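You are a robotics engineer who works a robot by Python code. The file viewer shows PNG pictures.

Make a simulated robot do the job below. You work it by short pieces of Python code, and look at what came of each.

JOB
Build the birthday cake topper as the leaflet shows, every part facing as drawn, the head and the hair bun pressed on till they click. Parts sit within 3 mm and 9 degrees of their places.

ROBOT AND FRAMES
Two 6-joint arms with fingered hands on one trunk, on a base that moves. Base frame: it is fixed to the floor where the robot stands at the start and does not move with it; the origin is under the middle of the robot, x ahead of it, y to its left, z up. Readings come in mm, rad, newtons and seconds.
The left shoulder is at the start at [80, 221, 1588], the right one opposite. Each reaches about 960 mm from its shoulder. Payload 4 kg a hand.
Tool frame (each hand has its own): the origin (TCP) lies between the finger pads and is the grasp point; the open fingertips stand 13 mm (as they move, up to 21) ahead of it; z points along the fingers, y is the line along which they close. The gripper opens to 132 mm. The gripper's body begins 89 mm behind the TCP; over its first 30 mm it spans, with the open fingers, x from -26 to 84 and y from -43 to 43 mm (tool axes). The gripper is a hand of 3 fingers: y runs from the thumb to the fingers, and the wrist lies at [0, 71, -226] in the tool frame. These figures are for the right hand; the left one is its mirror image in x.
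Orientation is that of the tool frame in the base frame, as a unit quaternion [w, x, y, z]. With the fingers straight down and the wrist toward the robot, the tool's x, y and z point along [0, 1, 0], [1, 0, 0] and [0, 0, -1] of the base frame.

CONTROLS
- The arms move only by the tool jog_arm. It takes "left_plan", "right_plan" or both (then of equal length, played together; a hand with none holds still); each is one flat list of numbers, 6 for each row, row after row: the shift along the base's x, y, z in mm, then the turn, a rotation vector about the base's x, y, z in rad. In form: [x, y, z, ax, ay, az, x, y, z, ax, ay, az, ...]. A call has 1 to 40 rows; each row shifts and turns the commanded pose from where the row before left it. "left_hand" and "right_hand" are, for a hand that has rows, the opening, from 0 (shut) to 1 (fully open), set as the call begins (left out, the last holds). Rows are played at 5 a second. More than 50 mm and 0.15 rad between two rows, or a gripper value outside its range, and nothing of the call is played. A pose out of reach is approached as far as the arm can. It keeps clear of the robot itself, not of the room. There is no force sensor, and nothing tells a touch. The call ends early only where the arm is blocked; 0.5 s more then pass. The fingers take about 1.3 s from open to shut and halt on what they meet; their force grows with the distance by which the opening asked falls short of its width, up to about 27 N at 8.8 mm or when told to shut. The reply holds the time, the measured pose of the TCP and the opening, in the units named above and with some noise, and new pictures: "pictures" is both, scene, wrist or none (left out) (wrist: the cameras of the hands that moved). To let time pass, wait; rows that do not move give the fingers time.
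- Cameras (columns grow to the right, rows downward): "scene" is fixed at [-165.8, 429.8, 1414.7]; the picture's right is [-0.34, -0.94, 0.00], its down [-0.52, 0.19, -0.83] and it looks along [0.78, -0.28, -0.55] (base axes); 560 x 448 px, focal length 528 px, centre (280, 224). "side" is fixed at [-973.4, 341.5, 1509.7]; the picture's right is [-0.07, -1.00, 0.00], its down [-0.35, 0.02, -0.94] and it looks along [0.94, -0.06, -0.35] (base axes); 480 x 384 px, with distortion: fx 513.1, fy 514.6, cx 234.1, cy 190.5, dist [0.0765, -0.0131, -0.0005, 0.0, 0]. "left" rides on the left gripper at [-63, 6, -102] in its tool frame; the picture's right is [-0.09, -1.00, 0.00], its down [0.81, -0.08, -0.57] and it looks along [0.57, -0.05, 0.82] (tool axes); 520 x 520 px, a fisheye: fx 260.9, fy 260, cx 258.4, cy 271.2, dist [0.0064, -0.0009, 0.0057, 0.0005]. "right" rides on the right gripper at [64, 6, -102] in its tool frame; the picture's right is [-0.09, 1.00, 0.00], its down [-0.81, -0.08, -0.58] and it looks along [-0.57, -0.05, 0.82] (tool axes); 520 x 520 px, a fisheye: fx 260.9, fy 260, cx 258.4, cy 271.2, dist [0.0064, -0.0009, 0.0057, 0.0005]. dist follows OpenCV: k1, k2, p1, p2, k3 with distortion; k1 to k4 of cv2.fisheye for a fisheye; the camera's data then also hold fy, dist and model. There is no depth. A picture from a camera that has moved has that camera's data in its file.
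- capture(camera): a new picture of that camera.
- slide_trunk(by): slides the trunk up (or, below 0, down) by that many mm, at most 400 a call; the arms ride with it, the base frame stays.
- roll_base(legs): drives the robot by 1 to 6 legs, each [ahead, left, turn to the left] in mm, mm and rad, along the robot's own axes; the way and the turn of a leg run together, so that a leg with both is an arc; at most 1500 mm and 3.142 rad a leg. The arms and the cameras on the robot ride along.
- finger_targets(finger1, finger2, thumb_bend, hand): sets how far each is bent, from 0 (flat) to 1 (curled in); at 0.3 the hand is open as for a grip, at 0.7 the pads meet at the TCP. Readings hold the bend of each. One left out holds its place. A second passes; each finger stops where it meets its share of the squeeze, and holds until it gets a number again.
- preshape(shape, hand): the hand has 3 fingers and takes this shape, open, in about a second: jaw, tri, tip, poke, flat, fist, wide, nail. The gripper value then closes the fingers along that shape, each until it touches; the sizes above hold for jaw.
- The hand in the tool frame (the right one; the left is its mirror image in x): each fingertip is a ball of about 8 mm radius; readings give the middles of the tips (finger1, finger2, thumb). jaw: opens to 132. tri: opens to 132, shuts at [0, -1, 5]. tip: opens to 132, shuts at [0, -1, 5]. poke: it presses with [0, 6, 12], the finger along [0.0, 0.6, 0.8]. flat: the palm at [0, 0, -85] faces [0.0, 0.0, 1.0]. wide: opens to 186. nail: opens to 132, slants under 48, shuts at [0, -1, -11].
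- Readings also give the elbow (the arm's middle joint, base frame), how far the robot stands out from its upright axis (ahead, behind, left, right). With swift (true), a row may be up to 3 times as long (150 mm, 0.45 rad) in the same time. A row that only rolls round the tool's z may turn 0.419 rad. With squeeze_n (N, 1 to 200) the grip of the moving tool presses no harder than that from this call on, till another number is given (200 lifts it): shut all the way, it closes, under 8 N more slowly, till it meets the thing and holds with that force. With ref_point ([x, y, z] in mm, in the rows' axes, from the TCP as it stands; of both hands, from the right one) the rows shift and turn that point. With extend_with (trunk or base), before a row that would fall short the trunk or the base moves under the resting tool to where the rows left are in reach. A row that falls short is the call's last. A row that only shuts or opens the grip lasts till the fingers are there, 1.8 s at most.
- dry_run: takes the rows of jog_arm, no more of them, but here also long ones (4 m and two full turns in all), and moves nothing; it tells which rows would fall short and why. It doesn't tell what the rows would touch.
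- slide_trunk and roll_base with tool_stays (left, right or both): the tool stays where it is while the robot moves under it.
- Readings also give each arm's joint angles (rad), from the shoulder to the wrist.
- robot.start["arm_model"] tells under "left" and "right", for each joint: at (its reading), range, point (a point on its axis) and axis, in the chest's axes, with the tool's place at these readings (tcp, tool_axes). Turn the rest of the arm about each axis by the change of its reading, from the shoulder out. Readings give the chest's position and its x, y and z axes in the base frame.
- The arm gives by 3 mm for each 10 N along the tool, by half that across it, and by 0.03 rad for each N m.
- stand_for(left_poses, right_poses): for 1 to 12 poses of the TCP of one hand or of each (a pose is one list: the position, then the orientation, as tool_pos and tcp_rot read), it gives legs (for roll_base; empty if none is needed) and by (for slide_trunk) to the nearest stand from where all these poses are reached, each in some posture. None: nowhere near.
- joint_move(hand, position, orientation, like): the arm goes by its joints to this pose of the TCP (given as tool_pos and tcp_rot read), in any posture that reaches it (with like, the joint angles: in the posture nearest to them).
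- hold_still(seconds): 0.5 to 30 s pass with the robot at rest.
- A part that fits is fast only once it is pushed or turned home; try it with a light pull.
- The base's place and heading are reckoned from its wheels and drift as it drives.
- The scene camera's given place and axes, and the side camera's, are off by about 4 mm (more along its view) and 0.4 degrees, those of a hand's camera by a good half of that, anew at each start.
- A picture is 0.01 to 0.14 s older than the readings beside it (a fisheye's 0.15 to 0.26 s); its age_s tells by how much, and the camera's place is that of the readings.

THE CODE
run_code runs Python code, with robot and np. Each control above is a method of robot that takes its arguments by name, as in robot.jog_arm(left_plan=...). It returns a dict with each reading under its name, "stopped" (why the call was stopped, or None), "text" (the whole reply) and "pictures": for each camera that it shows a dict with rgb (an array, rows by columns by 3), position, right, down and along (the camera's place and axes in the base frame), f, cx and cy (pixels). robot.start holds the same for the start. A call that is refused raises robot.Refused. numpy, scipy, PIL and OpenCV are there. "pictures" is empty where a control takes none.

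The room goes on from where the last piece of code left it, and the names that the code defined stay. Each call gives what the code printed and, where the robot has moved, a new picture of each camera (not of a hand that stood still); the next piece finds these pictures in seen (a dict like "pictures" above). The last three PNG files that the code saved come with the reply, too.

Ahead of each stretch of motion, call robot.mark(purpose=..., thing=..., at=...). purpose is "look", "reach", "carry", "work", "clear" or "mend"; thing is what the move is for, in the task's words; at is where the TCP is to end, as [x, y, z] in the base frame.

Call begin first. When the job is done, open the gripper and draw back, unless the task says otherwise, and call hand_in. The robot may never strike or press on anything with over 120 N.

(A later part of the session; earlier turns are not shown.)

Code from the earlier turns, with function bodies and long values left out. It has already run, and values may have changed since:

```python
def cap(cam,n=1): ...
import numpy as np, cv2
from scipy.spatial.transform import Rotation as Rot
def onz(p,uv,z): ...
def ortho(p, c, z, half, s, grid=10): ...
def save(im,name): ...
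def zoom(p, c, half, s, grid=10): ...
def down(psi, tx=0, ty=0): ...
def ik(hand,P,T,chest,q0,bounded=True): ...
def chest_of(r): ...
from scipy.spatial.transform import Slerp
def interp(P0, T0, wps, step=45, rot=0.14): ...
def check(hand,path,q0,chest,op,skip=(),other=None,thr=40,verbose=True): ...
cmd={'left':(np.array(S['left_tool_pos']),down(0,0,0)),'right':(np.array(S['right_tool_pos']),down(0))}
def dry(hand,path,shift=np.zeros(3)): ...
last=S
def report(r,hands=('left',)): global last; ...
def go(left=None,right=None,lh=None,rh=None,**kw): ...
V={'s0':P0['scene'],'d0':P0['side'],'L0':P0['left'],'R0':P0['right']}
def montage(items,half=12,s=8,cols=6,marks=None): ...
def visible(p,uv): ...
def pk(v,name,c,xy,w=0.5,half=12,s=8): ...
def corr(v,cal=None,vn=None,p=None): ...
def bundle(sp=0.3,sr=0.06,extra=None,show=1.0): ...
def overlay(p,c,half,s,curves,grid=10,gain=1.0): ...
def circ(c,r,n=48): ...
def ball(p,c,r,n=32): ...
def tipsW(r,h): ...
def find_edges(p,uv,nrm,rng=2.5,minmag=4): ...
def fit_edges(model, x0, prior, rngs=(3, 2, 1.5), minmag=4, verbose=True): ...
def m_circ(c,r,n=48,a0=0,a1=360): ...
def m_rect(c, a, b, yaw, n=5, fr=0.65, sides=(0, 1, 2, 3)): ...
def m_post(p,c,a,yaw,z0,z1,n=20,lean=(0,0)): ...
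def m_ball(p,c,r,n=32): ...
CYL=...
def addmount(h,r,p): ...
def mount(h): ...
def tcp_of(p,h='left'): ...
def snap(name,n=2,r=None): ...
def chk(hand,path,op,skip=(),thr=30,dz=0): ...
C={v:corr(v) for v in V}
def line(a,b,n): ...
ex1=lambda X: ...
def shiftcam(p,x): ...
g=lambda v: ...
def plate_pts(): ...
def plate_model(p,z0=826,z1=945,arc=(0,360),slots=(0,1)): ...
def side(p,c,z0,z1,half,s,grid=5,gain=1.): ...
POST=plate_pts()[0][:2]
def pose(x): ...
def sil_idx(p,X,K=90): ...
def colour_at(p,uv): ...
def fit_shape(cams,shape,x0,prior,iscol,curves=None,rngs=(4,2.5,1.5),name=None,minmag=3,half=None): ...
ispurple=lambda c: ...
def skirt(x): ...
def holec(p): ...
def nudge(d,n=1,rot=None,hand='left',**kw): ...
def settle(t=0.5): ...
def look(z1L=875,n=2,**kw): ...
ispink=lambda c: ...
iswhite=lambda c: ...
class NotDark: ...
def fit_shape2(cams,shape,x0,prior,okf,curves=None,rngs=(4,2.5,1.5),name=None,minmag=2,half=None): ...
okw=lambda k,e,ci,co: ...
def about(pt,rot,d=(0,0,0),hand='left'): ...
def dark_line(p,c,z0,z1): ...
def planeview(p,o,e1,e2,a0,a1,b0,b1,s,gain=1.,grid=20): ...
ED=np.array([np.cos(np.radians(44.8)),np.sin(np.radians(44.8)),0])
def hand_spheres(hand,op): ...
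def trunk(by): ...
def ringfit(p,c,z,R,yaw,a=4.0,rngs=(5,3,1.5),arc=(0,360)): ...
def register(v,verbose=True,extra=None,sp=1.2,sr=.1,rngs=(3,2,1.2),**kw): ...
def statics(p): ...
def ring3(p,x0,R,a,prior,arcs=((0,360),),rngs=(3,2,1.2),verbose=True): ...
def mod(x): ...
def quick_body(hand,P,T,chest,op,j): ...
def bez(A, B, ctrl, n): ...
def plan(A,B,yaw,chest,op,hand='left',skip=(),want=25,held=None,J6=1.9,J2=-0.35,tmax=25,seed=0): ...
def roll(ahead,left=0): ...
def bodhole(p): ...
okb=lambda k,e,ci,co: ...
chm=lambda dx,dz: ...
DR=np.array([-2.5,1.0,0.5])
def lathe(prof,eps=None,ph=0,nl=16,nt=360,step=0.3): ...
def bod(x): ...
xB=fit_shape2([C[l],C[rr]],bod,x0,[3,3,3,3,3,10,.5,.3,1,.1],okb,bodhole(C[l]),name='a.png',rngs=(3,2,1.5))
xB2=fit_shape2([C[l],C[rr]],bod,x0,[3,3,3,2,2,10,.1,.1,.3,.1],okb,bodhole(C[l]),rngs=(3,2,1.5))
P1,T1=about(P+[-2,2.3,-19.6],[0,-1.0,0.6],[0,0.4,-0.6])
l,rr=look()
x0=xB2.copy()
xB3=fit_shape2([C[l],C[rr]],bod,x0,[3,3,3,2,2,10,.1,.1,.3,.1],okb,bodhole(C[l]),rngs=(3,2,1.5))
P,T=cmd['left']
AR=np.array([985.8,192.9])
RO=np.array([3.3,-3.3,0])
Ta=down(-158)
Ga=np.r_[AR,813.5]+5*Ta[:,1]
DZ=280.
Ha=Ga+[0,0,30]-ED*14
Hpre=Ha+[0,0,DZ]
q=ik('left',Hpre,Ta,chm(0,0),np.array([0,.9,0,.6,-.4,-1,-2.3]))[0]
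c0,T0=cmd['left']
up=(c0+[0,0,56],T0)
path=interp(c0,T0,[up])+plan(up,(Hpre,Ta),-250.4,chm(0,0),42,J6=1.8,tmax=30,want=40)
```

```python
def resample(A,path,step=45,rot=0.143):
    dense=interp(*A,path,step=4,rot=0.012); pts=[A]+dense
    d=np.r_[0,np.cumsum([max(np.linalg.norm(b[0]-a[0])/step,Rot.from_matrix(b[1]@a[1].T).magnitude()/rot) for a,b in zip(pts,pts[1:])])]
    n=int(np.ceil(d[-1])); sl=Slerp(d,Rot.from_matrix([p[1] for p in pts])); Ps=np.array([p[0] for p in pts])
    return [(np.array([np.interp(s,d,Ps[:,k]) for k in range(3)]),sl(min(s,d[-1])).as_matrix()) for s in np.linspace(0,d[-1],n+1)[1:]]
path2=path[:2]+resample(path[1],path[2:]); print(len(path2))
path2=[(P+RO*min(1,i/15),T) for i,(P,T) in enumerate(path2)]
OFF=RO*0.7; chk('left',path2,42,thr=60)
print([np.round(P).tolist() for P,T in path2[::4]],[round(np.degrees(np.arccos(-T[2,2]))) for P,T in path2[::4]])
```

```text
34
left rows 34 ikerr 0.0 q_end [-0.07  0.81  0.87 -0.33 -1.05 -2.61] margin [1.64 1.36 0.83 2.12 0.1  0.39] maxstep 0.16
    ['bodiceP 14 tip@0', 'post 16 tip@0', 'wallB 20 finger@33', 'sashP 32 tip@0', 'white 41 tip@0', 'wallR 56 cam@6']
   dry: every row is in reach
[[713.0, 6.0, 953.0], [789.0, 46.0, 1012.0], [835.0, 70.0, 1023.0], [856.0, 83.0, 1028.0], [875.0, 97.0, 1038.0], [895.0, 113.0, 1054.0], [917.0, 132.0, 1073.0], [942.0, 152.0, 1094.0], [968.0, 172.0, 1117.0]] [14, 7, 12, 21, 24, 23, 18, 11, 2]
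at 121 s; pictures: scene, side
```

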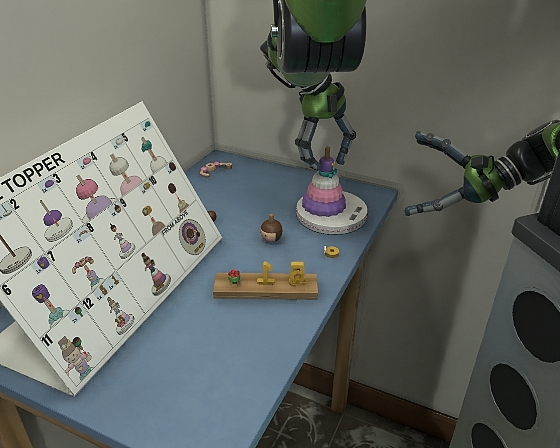

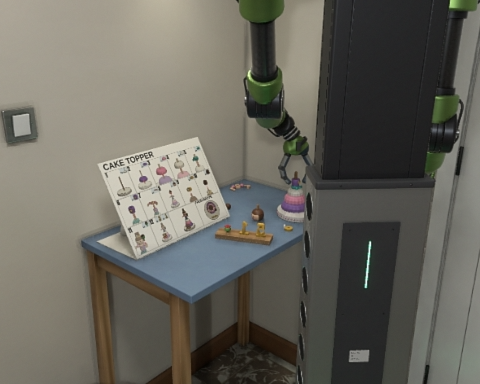

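```python
robot.mark(purpose='reach',thing='arms',at=(Ga+RO).tolist())
r=go(left=path2,lh=40/132)
r=trunk(-DZ)
l,rr=look(); p=corr(l,vn={})
x=ringfit(p,AR+RO[:2],811,11.3,25,4.2,rngs=(7,3,1.5)); P_,T_=tcp_of(V[l]); print('ring - tcp',x[:2]-P_[:2],'tcp-cmd',P_-cmd['left'][0])
save(np.clip(ortho(p,x[:2]-[10,5],811,55,9)*1.5,0,255).astype(np.uint8),'a.png')
```

```text
t 128.8 stopped None chest [190.9, -20.5, 1586.1] base [183.2, -19.1, -0.007]
left [ 972.6  179.5 1122.6] err [-1.93  1.64 -0.9 ] rot(deg) [ 0.22 -0.29  0.17] open 40.8 tips [[-12.0, 28.3, 6.2], [12.7, 27.5, 4.9], [-0.2, -29.0, 3.4]] q [-0.07  0.78  0.91 -0.34 -1.06 -2.61]
t 132.8 stopped None chest [190.2, -20.3, 1309.1] base [183.2, -19.1, -0.007]
left [971.6 180.6 844. ] err [-2.93  2.74  0.5 ] rot(deg) [ 0.29 -0.19  0.02] open 40.8 tips [[-12.0, 28.3, 6.2], [12.7, 27.5, 4.9], [-0.2, -29.0, 3.4]] q [-0.07  0.78  0.9  -0.34 -1.06 -2.61]
right [ 599.9 -135.2  645.5] err [-2.1 -0.6 -0.1] rot(deg) [ 0.16  0.22 -0.15] open 132.0 tips [[12.6, 73.9, 4.8], [-11.4, 74.4, 5.3], [-0.1, -74.9, 3.6]] q [ 0.37 -0.2   1.23  0.97 -1.42 -1.16]
t 133.3 stopped None chest [190.2, -20.4, 1309.2] base [183.2, -19.1, -0.007]
left [970.9 178.3 842. ] err [-3.63  0.44 -1.5 ] rot(deg) [ 0.29 -0.19  0.02] open 40.8 tips [[-12.0, 28.3, 6.2], [12.7, 27.5, 4.9], [-0.2, -29.0, 3.4]] q [-0.07  0.78  0.9  -0.34 -1.05 -2.61]
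L34 tcp by camera [971.32 179.97 842.25]
fit [988.49 192.49  11.1   22.85   4.21] +- [0.04 0.04 0.03 1.36 0.04] n [44, 20] mad 0.09
ring - tcp [17.16 12.53] tcp-cmd [-3.21  2.1  -1.25]
at 133 s; pictures: scene, right, left, side, a.png
```

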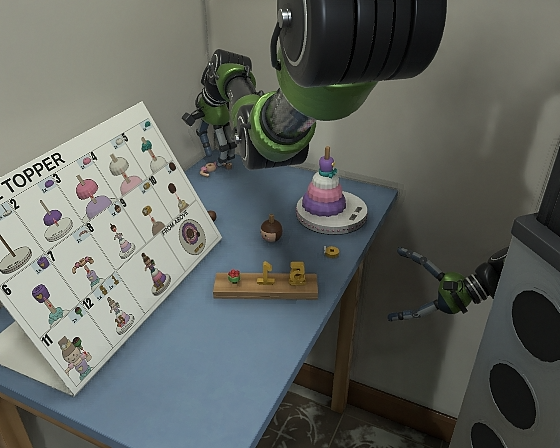

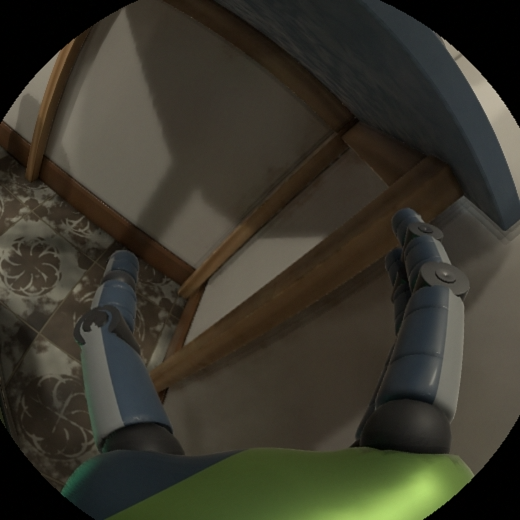

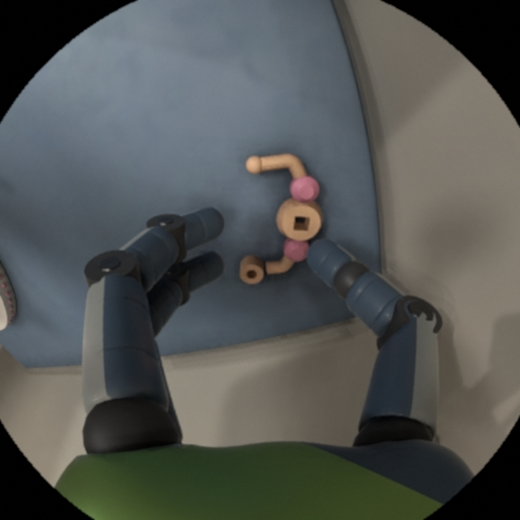

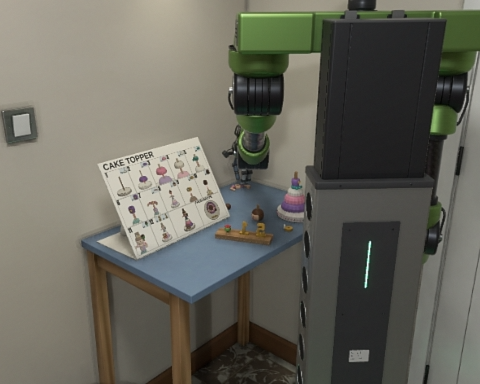

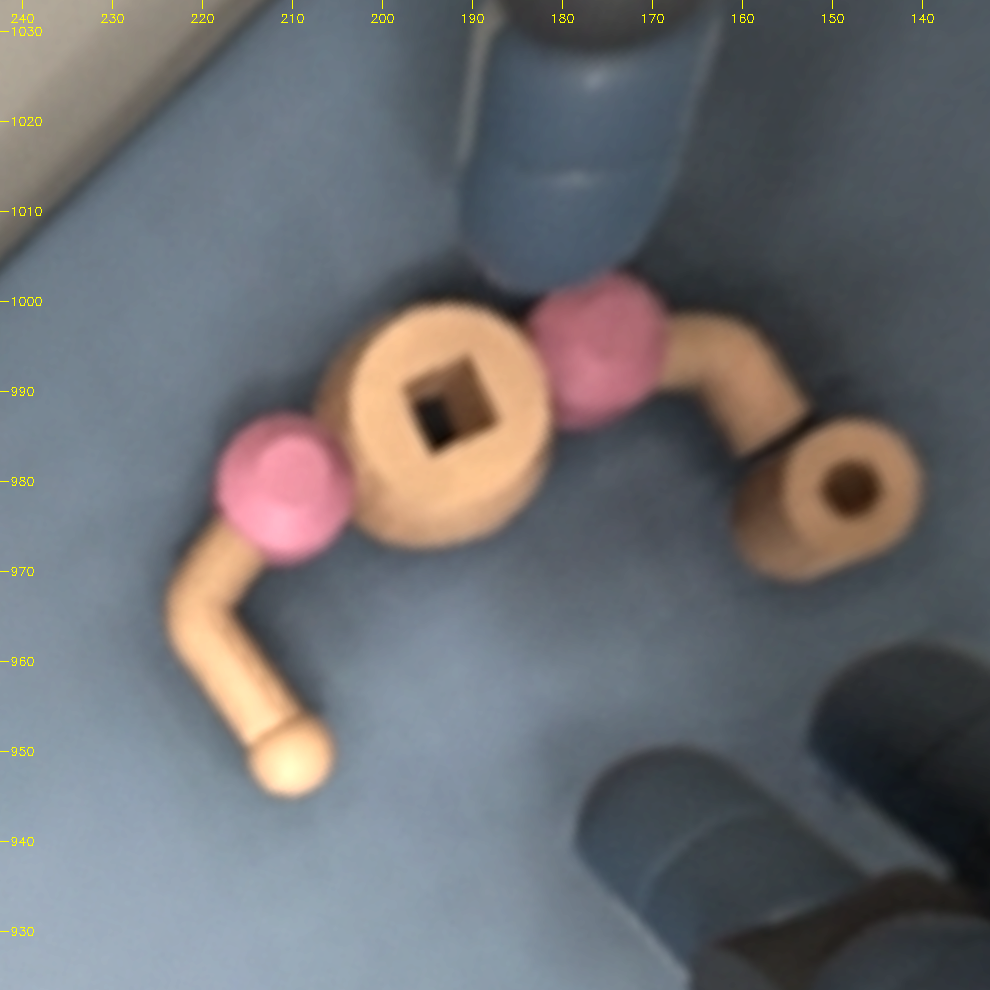

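```python
P,T=cmd['left']; G=P+[12.3,10.6,-28.8]
path=interp(P,T,[(G+[-2,-2,22],T,1),(G+[0,0,17],T,1),(G+[0,0,5],T,1),(G,T,1)]); print(dry('left',path))
r=go(left=path)
l,rr=look(); p=corr(l,vn={})
x=ringfit(p,x[:2],811,11.1,23,4.2,rngs=(5,3,1.5)); P_,T_=tcp_of(V[l]); print('ring in tool',T_.T@(np.r_[x[:2],811]-P_))
save(np.clip(zoom(p,(265,245),95,5,10)*1.5,0,255).astype(np.uint8),'a.png')
```

```text
every row is in reach
t 134.6 stopped None chest [189.8, -20.1, 1309.5] base [183.1, -19.1, -0.007]
left [984.7 190.6 814.9] err [-2.13  2.14  0.2 ] rot(deg) [ 0.19 -0.13  0.02] open 40.8 tips [[-11.7, 27.5, 4.5], [12.7, 27.5, 4.9], [-0.2, -29.0, 3.4]] q [-0.05  0.85  0.68 -0.36 -0.91 -2.57]
t 135.1 stopped None chest [189.8, -20.1, 1309.5] base [183.1, -19.1, -0.007]
left [984.6 190.5 814.8] err [-2.23  2.04  0.1 ] rot(deg) [ 0.25 -0.03  0.02] open 40.8 tips [[-11.7, 27.5, 4.5], [12.7, 27.5, 4.9], [-0.2, -29.0, 3.4]] q [-0.05  0.85  0.68 -0.36 -0.91 -2.57]
L35 tcp by camera [982.72 189.31 814.75]
fit [987.4  191.31  11.11  22.83   4.25] +- [0.03 0.03 0.03 1.18 0.04] n [48, 20] mad 0.12
ring in tool [-0.07 -5.07  3.77]
at 135 s; pictures: scene, left, side, a.png
```

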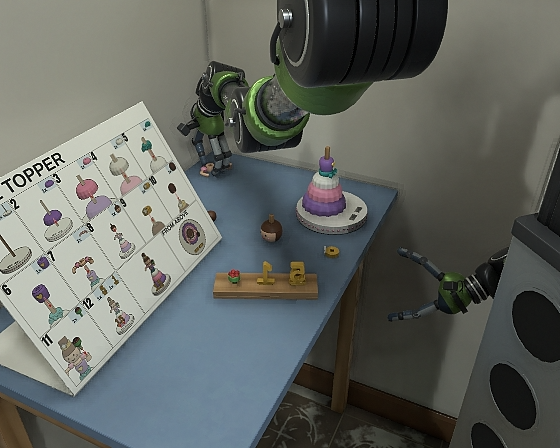

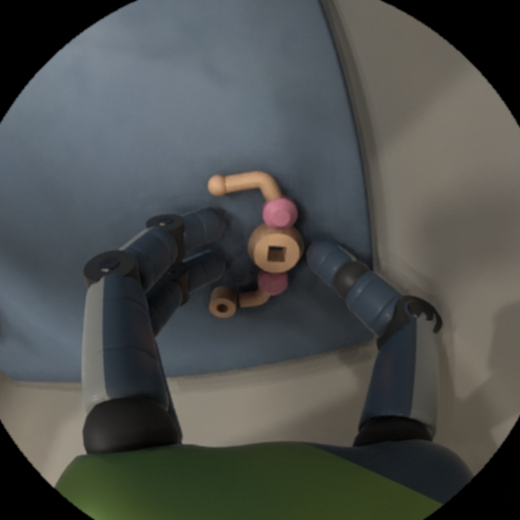

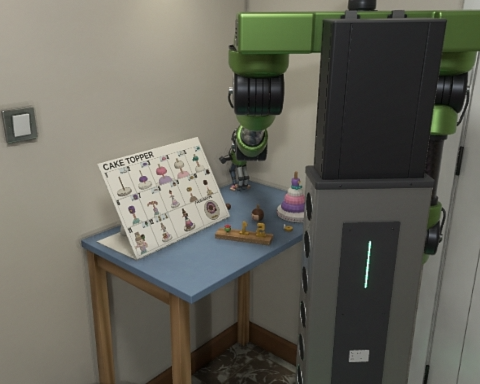

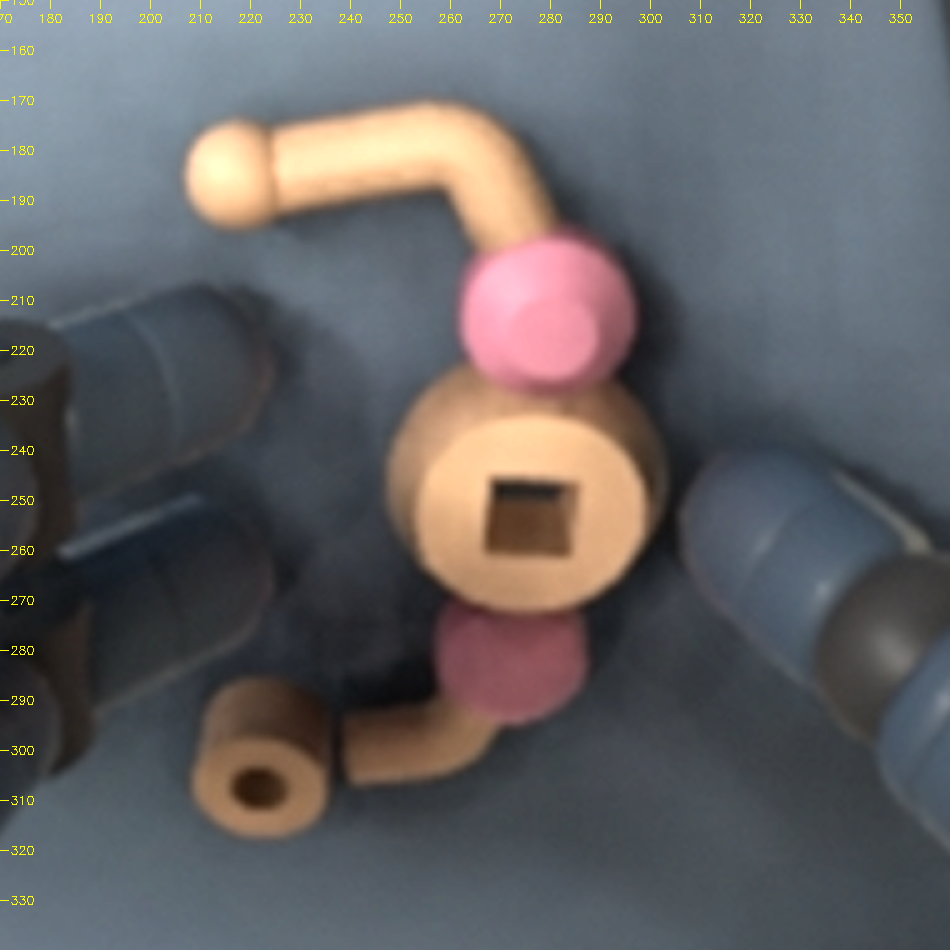

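```python
P,T=cmd['left']
r=go(left=[(P+[-1.5,-0.6,-1.2],T)],lh=0,squeeze_n=8)
r=settle(); V['La']=cap('left',2); a=zoom(V['La'],(255,245),85,4,10)
robot.mark(purpose='carry',thing='arms',at=[POST[0],POST[1],945])
P,T=cmd['left']
r=go(left=interp(P,T,[(P+[0,0,8],T,1),(P+[0,0,30]-ED*16,T,1)]))
l,rr=look()
save(np.clip(np.hstack([a,zoom(V[l],(255,245),85,4,10)])*1.5,0,255).astype(np.uint8),'a.png')
```

```text
t 135.9 stopped None chest [189.8, -20.1, 1309.5] base [183.2, -19.1, -0.007]
left [982.8 190.9 815. ] err [-2.53  3.04  1.5 ] rot(deg) [ 0.25 -0.45  0.02] open 23.7 tips [[-12.4, 20.5, 5.4], [11.5, 21.1, 5.2], [0.6, -20.6, 5.3]] q [-0.05  0.84  0.7  -0.36 -0.92 -2.57]
t 136.5 stopped None chest [189.6, -20.2, 1309.5] base [183.2, -19.1, -0.007]
left [982.6 190.9 815. ] err [-2.73  3.04  1.5 ] rot(deg) [ 0.25 -0.45  0.02] open 16.6 tips [[-12.3, 16.0, 5.1], [12.3, 17.2, 4.8], [0.7, -18.6, 4.2]] q [-0.05  0.84  0.7  -0.36 -0.92 -2.57]
t 137.7 stopped None chest [191.4, -20.4, 1310.4] base [183.1, -19.1, -0.007]
left [969.5 179.  840.5] err [-4.48  2.41 -3.  ] rot(deg) [ 0.13 -0.22  0.17] open 16.4 tips [[-12.0, 16.8, 6.7], [12.1, 18.4, 5.2], [-0.2, -15.8, 4.0]] q [-0.07  0.78  0.9  -0.34 -1.06 -2.61]
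t 138.2 stopped None chest [191.1, -20.6, 1310.4] base [183.2, -19.1, -0.007]
left [969.3 179.1 840.7] err [-4.68  2.51 -2.8 ] rot(deg) [ 0.13 -0.22  0.17] open 16.4 tips [[-12.0, 16.8, 6.7], [12.1, 18.4, 5.2], [-0.2, -15.8, 4.0]] q [-0.07  0.78  0.9  -0.34 -1.06 -2.61]
L36 tcp by camera [969.59 179.05 840.6 ]
at 138 s; pictures: scene, left, side, a.png
```

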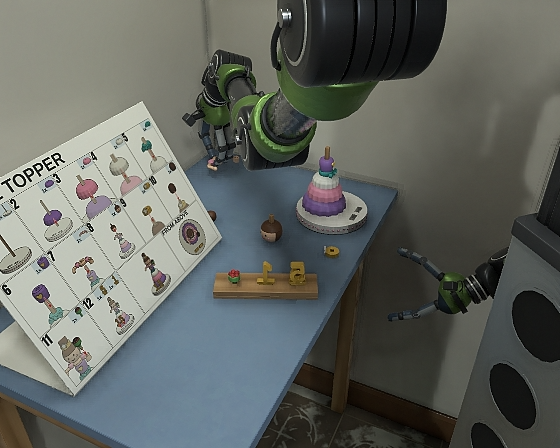

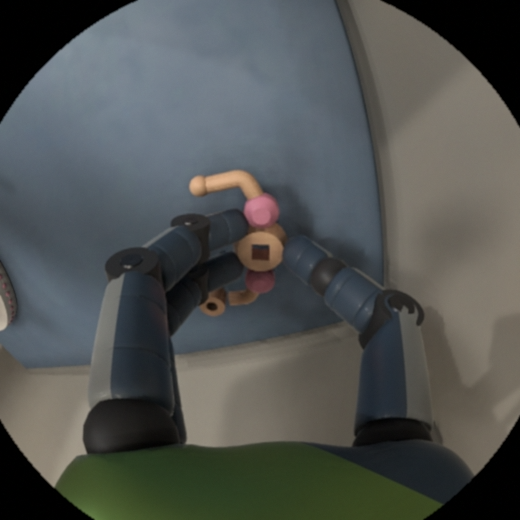

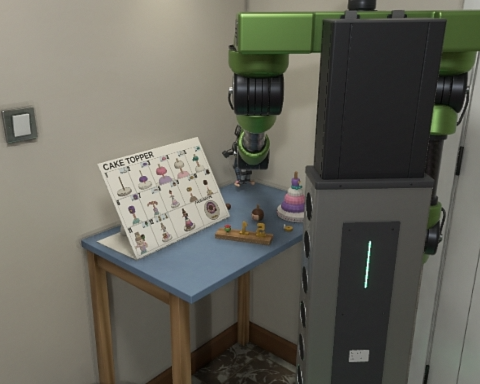

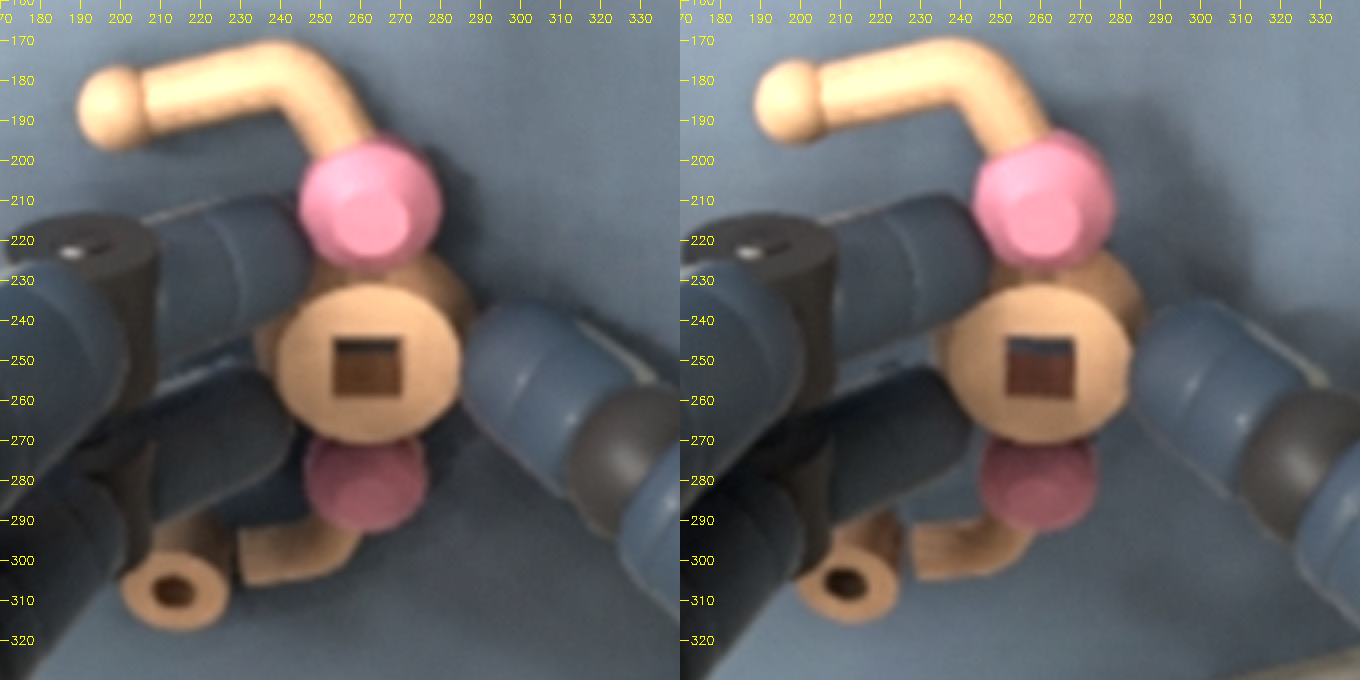

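```python
import inspect
V['La']=cap('left',3)
p=corr(V['La'],vn={}) if False else corr('La',vn={})
print(tcp_of(V['La']))
from PIL import Image
im=cv2.resize(V['La']['rgb'][130:390,130:390],None,fx=3.5,fy=3.5,interpolation=cv2.INTER_CUBIC)
Image.fromarray(im).save('a.png')
print(list(V.keys())[-10:])
```

```text
(array([969.59, 179.05, 840.6 ]), array([[ 0.38, -0.93,  0.  ],
       [-0.93, -0.38,  0.  ],
       [-0.  , -0.01, -1.  ]]))
['L32', 'R32', 'L33', 'R33', 'L34', 'R34', 'L35', 'R35', 'L36', 'R36']
at 138 s; pictures: a.png
```

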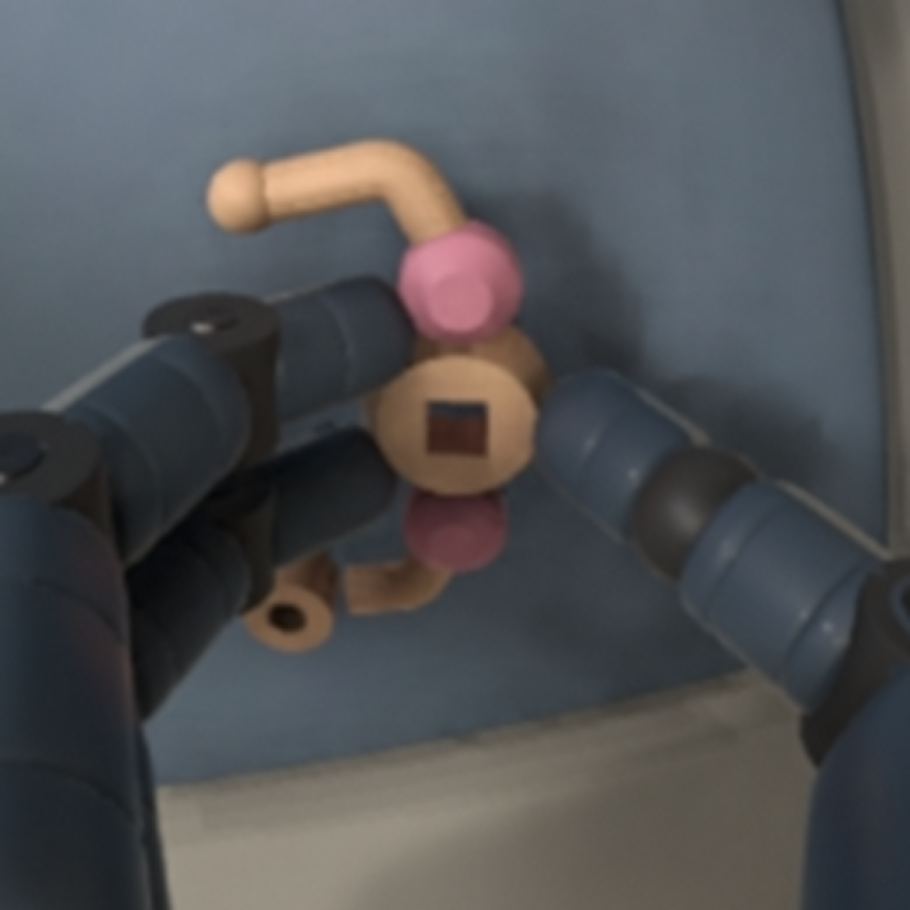

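```python
p=corr('La',vn={}); Pt,Tt=tcp_of(V['La'])
c=onz(p,(260.5,251.5),Pt[2]-3.5); print(c)
x,cur=ring3(p,[c[0],c[1],c[2],0,0,205],11.1,4.2,[3,3,3,2,2,10]); print(x)
print('tool',(x[:3]-Pt)@Tt, 'tool psi',np.degrees(np.arctan2(Tt[1,1],Tt[0,1])))
x2=ringfit(p,c,Pt[2]-3.5,11.1,205,4.2); print(x2)
# hands
for nm,uv,dz in [('ringhole',(130+288/3.5,130+618/3.5),0),('free',(130+238/3.5,130+195/3.5),0),('sh1',(130+461/3.5,130+300/3.5),0)]:
    for z in (x[2],x[2]-4,x[2]-8):
        q=onz(p,uv,z); d=q[:2]-x[:2]; print(nm,round(z-x[2]),d.round(1),np.linalg.norm(d).round(1),np.degrees(np.arctan2(d[1],d[0])).round(1))
save(overlay(p,(260,252),30,14,[(a,b) if False else a for a,b in [(c_[1],0) for c_ in cur]]) if False else ortho(p,x[:2],x[2],55,8),'a.png')
```

```text
[966.95 178.8  837.1 ]
fit [967.33 177.69 835.58   0.63  -1.86 206.44] +- [0.13 0.23 0.45 0.64 0.61 1.18] n [43, 24] mad 0.09
[967.33 177.69 835.58   0.63  -1.86 206.44]
tool [0.43 2.63 5.  ] tool psi -157.86656099215037
fit [966.9  178.48  10.94 205.9    4.19] +- [0.04 0.03 0.03 1.4  0.04] n [48, 20] mad 0.17
[966.9  178.48  10.94 205.9    4.19]
ringhole 0 [ -7.4 -44.3] 44.9 -99.5
ringhole -4 [ -6.6 -48. ] 48.5 -97.8
ringhole -8 [ -5.7 -51.8] 52.1 -96.3
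free 0 [-39.2  17.6] 43.0 155.8
free -4 [-39.5  16.2] 42.7 157.7
free -8 [-39.8  14.7] 42.4 159.7
sh1 0 [-8.1 17.1] 19.0 115.4
sh1 -4 [-7.3 15.7] 17.3 115.0
sh1 -8 [-6.4 14.2] 15.6 114.4
at 138 s; pictures: a.png
```

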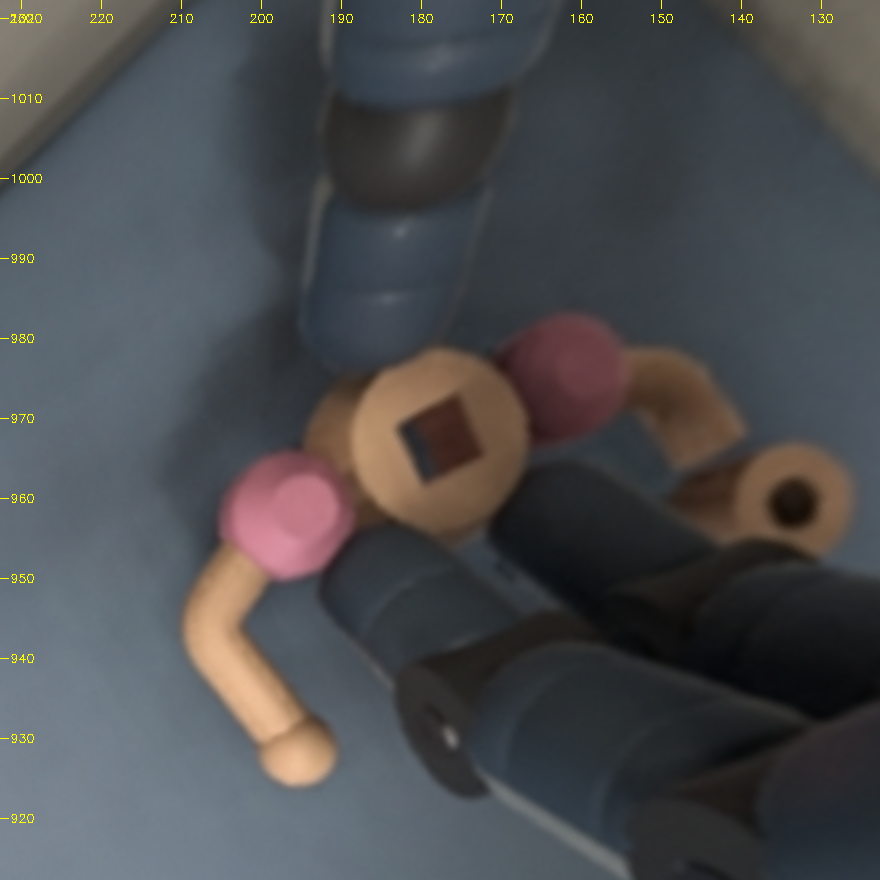

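```python
print(OFF,RO,DR)
ARM_T=np.array([0.4,2.6,4.7])
CYL.pop('arms',None)
robot.mark(purpose='carry',thing='arms',at=[709,11,978])
trunk(280)
ch=chest_of(last)
Tp=down(-140.4)
Pm=np.r_[POST[:2],955.8+6+12]-Tp@ARM_T
print('model tcp',Pm)
off=cmd['left'][0]-np.array(last['left_tool_pos']); print('cmd-reading',off)
```

```text
[ 2.31 -2.31  0.  ] [ 3.3 -3.3  0. ] [-2.5  1.   0.5]
t 142.1 stopped None chest [190.7, -20.0, 1585.6] base [183.2, -19.1, -0.007]
left [ 969.5  178.6 1121.2] err [-4.48  2.01 -2.3 ] rot(deg) [ 0.19 -0.13  0.17] open 14.8 tips [[-11.4, 15.9, 5.6], [12.1, 18.4, 5.2], [-0.2, -17.6, 4.0]] q [-0.07  0.78  0.92 -0.34 -1.07 -2.61]
right [ 601.3 -135.   924.9] err [-0.7 -0.4 -0.7] rot(deg) [-0.04 -0.06 -0.12] open 132.0 tips [[12.6, 73.9, 4.8], [-11.4, 74.4, 5.3], [-0.1, -74.9, 3.6]] q [ 0.37 -0.2   1.24  0.97 -1.42 -1.15]
model tcp [708.73  11.23 978.5 ]
cmd-reading [ 4.48 -2.01  2.3 ]
at 142 s; pictures: scene, right, left, side
```

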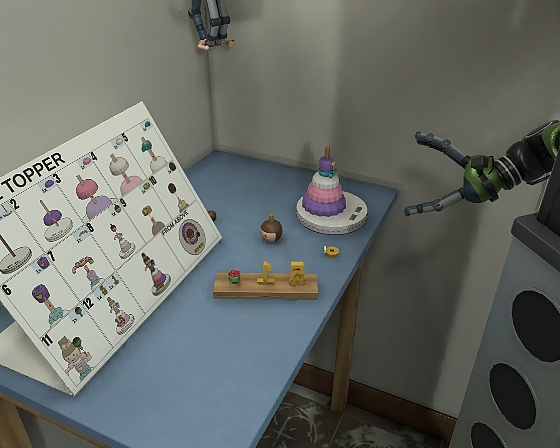

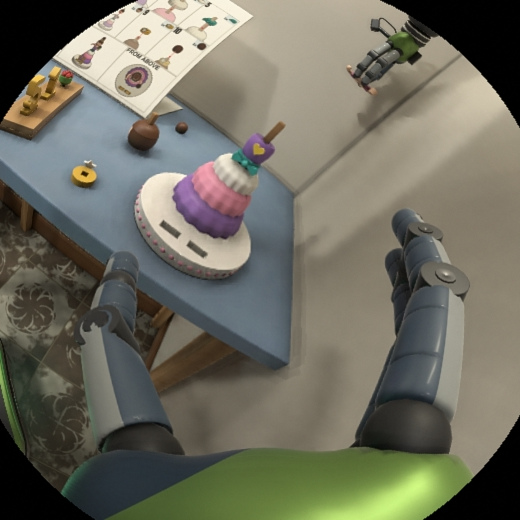

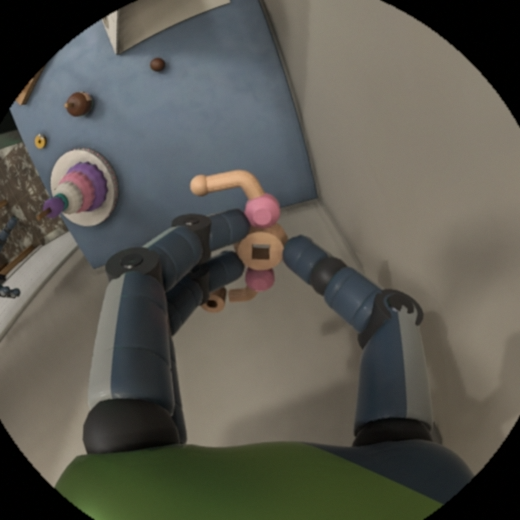

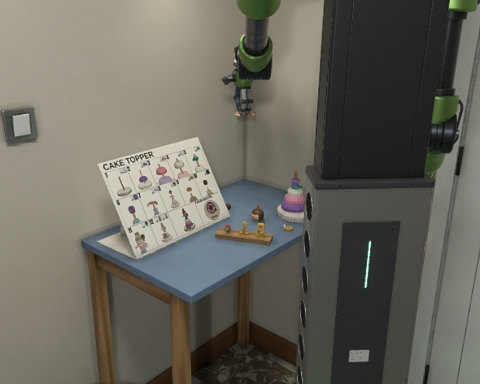

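```python
A=cmd['left']
B=(Pm+OFF+[1,0,2],Tp)
mid=(B[0]+[25,16,30],Tp)
path=resample(A,[mid,(B[0]+[0,0,10],Tp)])+[B]
print(len(path)); chk('left',path,15,skip=('post',))
```

```text
9
left rows 9 ikerr 0.0 q_end [-0.54  0.2   1.44 -0.66 -1.41 -1.87] margin [1.33 1.35 1.   2.2  0.58 0.46] maxstep 0.13
    []
   dry: every row is in reach
at 142 s; pictures: scene, side
```

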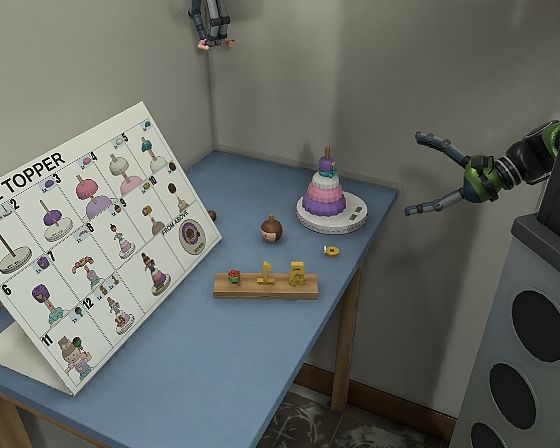

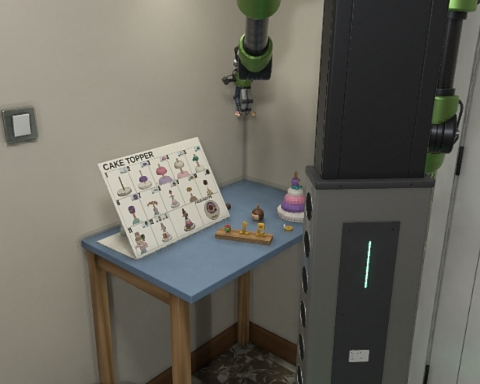

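```python
go(left=path)
l,rr=look()
register(l,z1=0); register(rr,z0=933,z1=952)
save(np.hstack([side(C[rr],POST,920,1000,50,7,gain=1.3)]),'a.png')
save(zoom(V[l],(260,255),70,6),'b.png')
```

```text
t 145.1 stopped None chest [189.2, -21.6, 1583.9] base [183.2, -19.1, -0.007]
left [708.5  10.3 978.7] err [-3.54  1.38 -1.8 ] rot(deg) [ 0.36 -0.04 -0.17] open 15.7 tips [[-11.4, 15.9, 5.6], [11.8, 16.7, 5.3], [-0.2, -17.6, 4.0]] q [-0.55  0.18  1.45 -0.67 -1.4  -1.87]
t 145.6 stopped None chest [189.0, -21.6, 1583.9] base [183.2, -19.1, -0.007]
left [708.4  10.4 978.8] err [-3.64  1.48 -1.7 ] rot(deg) [ 0.36 -0.04 -0.17] open 15.7 tips [[-11.4, 15.9, 5.6], [11.8, 16.7, 5.3], [-0.2, -17.6, 4.0]] q [-0.55  0.18  1.45 -0.67 -1.4  -1.87]
L37 tcp by camera [707.73  10.21 977.1 ]
L37 fit [ 0.57 -0.04  0.22  0.01 -0.01  0.03] +- [0.47 0.43 0.2  0.09 0.09 0.09] n [69, 20, 15] mad 0.11
R37 fit [-0.52 -0.29  0.15 -0.11  0.04  0.12] +- [0.33 0.37 0.46 0.07 0.07 0.09] n [74, 20, 20, 40] mad 0.07
at 146 s; pictures: scene, left, side, a.png, b.png
```

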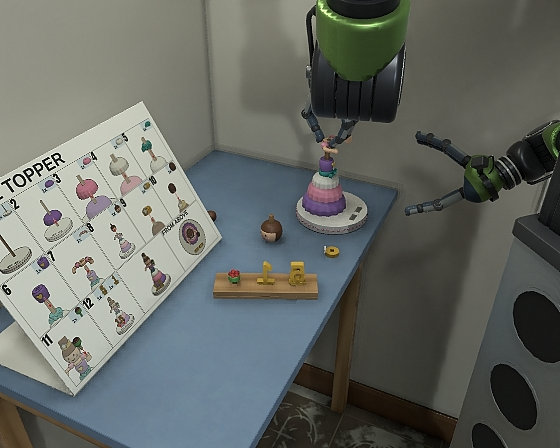

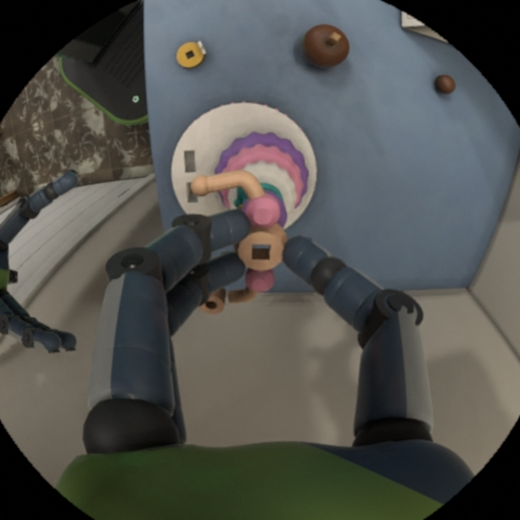

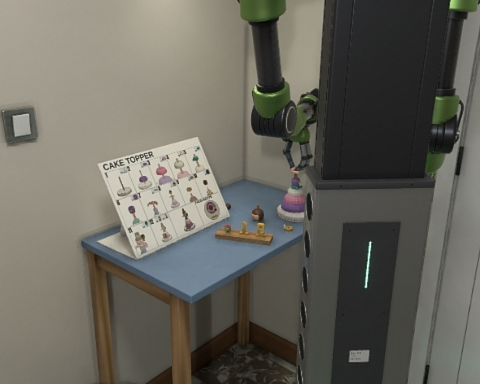

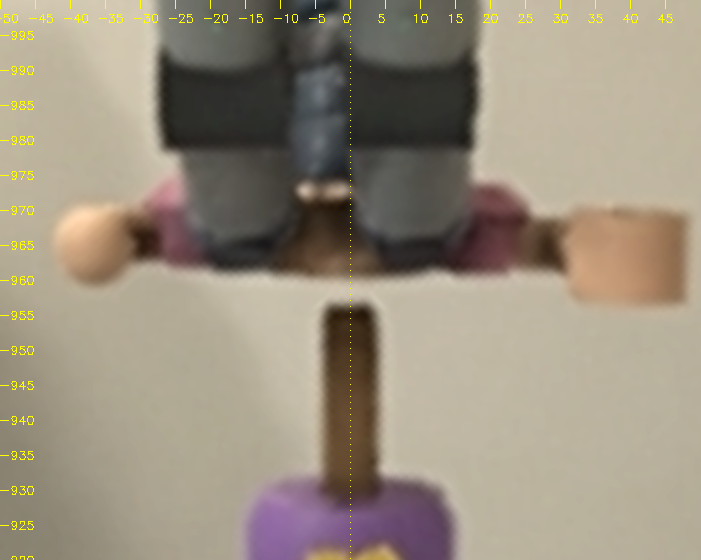

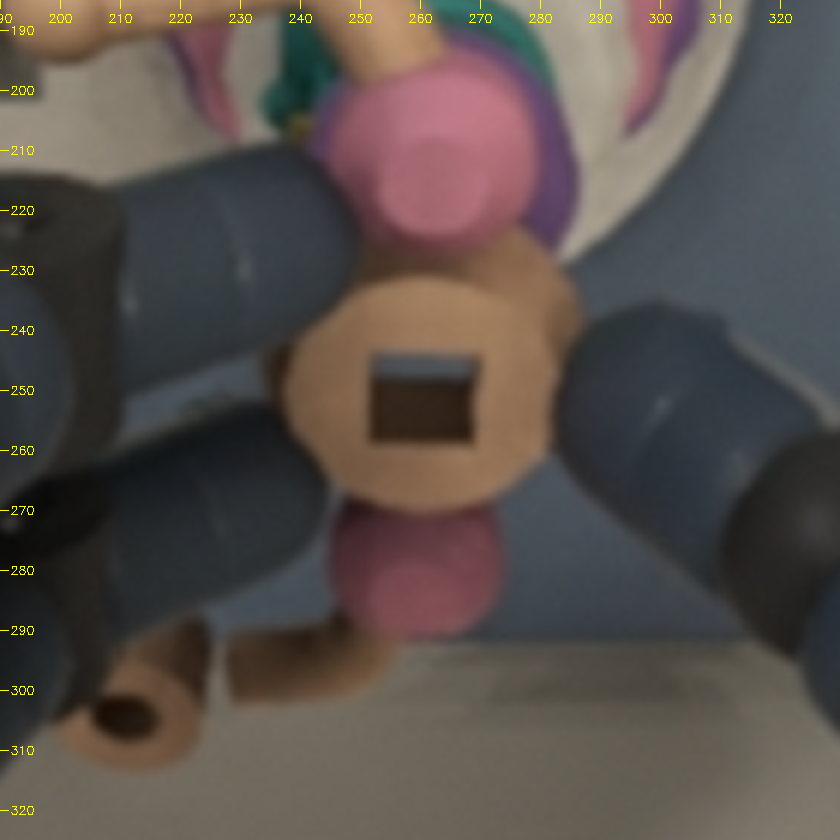

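```python
def armfit(l,z=None):
    p=C[l]; 
    Pt,Tt=tcp_of(V[l]); c=onz(p,(260.5,251.5),Pt[2]-4.7 if z is None else z)
    x,cur=ring3(p,[c[0],c[1],c[2],0,0,223.4],11.1,4.2,[3,3,2 if z is None else .4,2,2,10]); return x
x=armfit(l); print('off',x[:2]-POST[:2])
for z in (972,973,974):
    x=armfit(l,z); d=x[:2]-POST[:2]
    dv=np.r_[POST[:2]-C[rr]['position'][:2]]; dv/=np.linalg.norm(dv); e=np.array([dv[1],-dv[0]])
    print(z,'off',d,'lateral',d@e,'depth',d@dv)
save(side(C[rr],POST,945,985,32,13,gain=1.6),'a.png')
```

```text
fit [704.28   9.33 972.44   1.39   0.12 223.46] +- [0.19 0.19 0.46 0.68 0.65 1.37] n [41, 24] mad 0.15
off [-2.69  0.07]
fit [704.39   9.23 972.19   1.22  -0.08 223.51] +- [0.14 0.14 0.33 0.65 0.62 1.38] n [41, 24] mad 0.14
972 off [-2.59 -0.04] lateral -1.704490238793784 depth -1.9491954362670088
fit [704.15   9.46 972.75   1.61   0.35 223.42] +- [0.15 0.15 0.35 0.65 0.61 1.34] n [41, 24] mad 0.14
973 off [-2.82  0.19] lateral -2.0349112552051265 depth -1.9669430145241718
fit [704.13   9.48 972.81   1.65   0.39 223.41] +- [0.2  0.2  0.48 0.69 0.65 1.34] n [41, 24] mad 0.15
974 off [-2.85  0.22] lateral -2.066726480354477 depth -1.9686505761013278
at 146 s; pictures: a.png
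```

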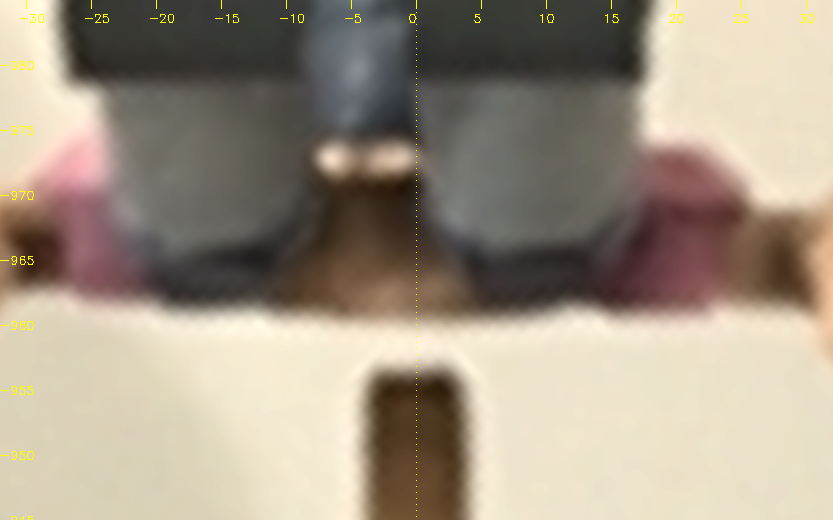

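```python
robot.mark(purpose='carry',thing='arms',at=[711,10,947])
nudge([2.8,-0.2,-3])
l,rr=look()
register(l,z1=0); register(rr,z0=933,z1=952)
x=armfit(l,969.8); d=x[:2]-POST[:2]; print('off',d,'lateral',d@e,'depth',d@dv)
save(side(C[rr],POST,945,985,32,13,gain=1.6),'a.png')
```

```text
t 146.4 stopped None chest [189.2, -21.6, 1583.9] base [183.2, -19.1, -0.007]
left [712.3  11.4 975.7] err [-2.54  2.68 -1.8 ] rot(deg) [ 0.36 -0.04 -0.17] open 15.7 tips [[-11.4, 15.9, 5.6], [11.8, 16.7, 5.3], [-0.2, -17.6, 4.0]] q [-0.54  0.19  1.43 -0.67 -1.39 -1.86]
t 146.9 stopped None chest [189.2, -21.6, 1583.9] base [183.2, -19.1, -0.007]
left [712.5  11.5 975.7] err [-2.34  2.78 -1.8 ] rot(deg) [ 0.36 -0.04 -0.17] open 15.7 tips [[-11.4, 15.9, 5.6], [11.8, 16.7, 5.3], [-0.2, -17.6, 4.0]] q [-0.54  0.19  1.43 -0.67 -1.39 -1.86]
L38 tcp by camera [711.25   9.89 976.33]
L38 fit [ 0.44  0.67 -1.08  0.   -0.02  0.06] +- [0.47 0.44 0.2  0.09 0.09 0.09] n [73, 20, 18] mad 0.10
R38 fit [-0.71 -0.35  0.13 -0.07  0.02  0.1 ] +- [0.32 0.36 0.42 0.06 0.06 0.09] n [75, 20, 20, 40] mad 0.07
fit [707.82   9.65 970.08   1.01   0.13 223.14] +- [0.16 0.15 0.37 0.67 0.64 1.36] n [42, 24] mad 0.15
off [0.84 0.38] lateral 0.27881764239291357 depth 0.8760782280454719
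at 147 s; pictures: scene, left, side, a.png
```

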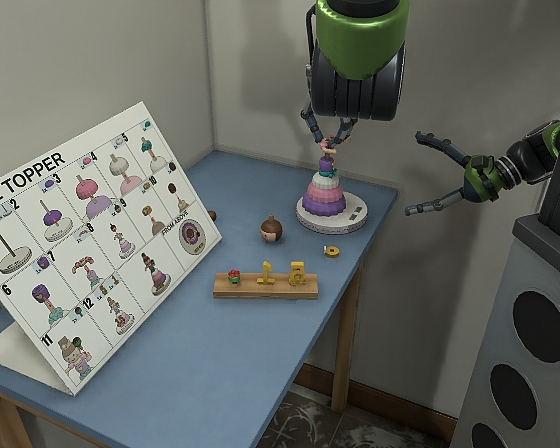

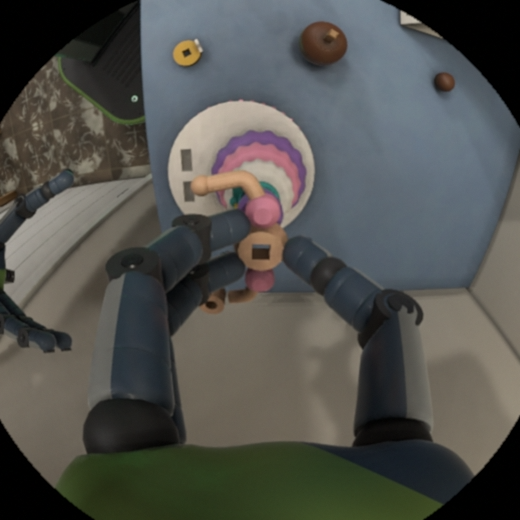

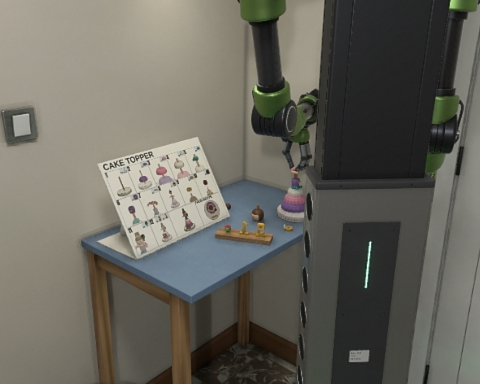

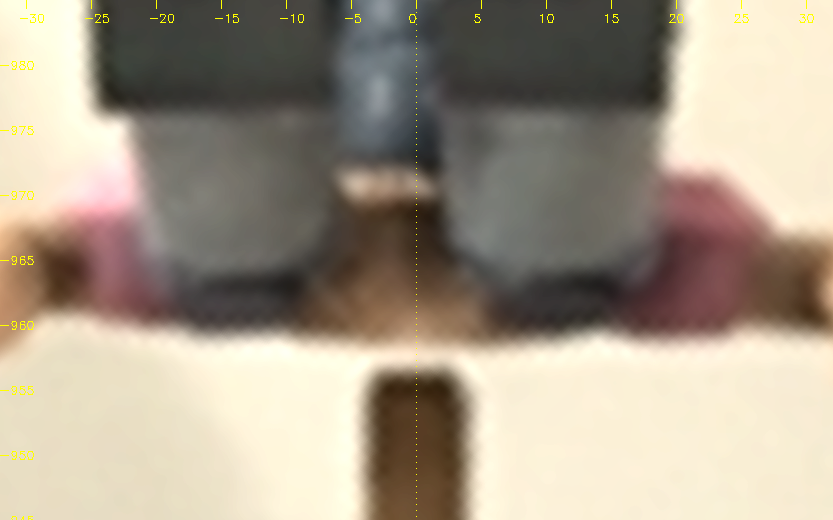

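```python
P,T=cmd['left']
go(left=[(P+[-.6,-.45,-1.5],T),(P+[-.6,-.45,-4.5],T),(P+[-.6,-.45,-8],T),(P+[-.6,-.45,-12],T)])
l,rr=look()
register(l,z1=0); register(rr,z0=932,z1=943)
x=armfit(l); d=x[:2]-POST[:2]; print('off',d,'lateral',d@e,'depth',d@dv)
save(side(C[rr],POST,920,985,50,8,gain=1.4),'a.png')
save(zoom(V[l],(260,255),70,6),'b.png')
```

```text
t 148.1 stopped None chest [189.2, -21.6, 1583.9] base [183.2, -19.1, -0.007]
left [710.8  10.  964.4] err [-3.44  1.73 -1.1 ] rot(deg) [ 0.36 -0.04 -0.17] open 15.7 tips [[-11.4, 15.9, 5.6], [11.8, 16.7, 5.3], [-0.2, -17.6, 4.0]] q [-0.54  0.19  1.4  -0.67 -1.37 -1.84]
t 148.6 stopped None chest [189.2, -21.5, 1583.9] base [183.2, -19.1, -0.007]
left [710.8  10.  964.4] err [-3.44  1.73 -1.1 ] rot(deg) [ 0.36 -0.04 -0.17] open 15.7 tips [[-11.4, 15.9, 5.6], [11.8, 16.7, 5.3], [-0.2, -17.6, 4.0]] q [-0.54  0.19  1.4  -0.67 -1.37 -1.84]
L39 tcp by camera [709.67   9.84 962.93]
L39 fit [ 1.36  0.04  1.09 -0.02 -0.04 -0.  ] +- [0.51 0.42 0.2  0.09 0.1  0.09] n [70, 20, 20] mad 0.10
R39 fit [-0.75 -0.45  0.06 -0.06  0.    0.12] +- [0.33 0.37 0.41 0.06 0.06 0.09] n [75, 20, 20, 40] mad 0.07
fit [707.29   8.92 958.76   0.72   0.36 221.66] +- [0.19 0.18 0.45 0.67 0.66 1.13] n [43, 24] mad 0.11
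off [ 0.31 -0.35] lateral 0.4678756072262889 depth 0.0008184509433742525
at 149 s; pictures: scene, left, side, a.png, b.png
```

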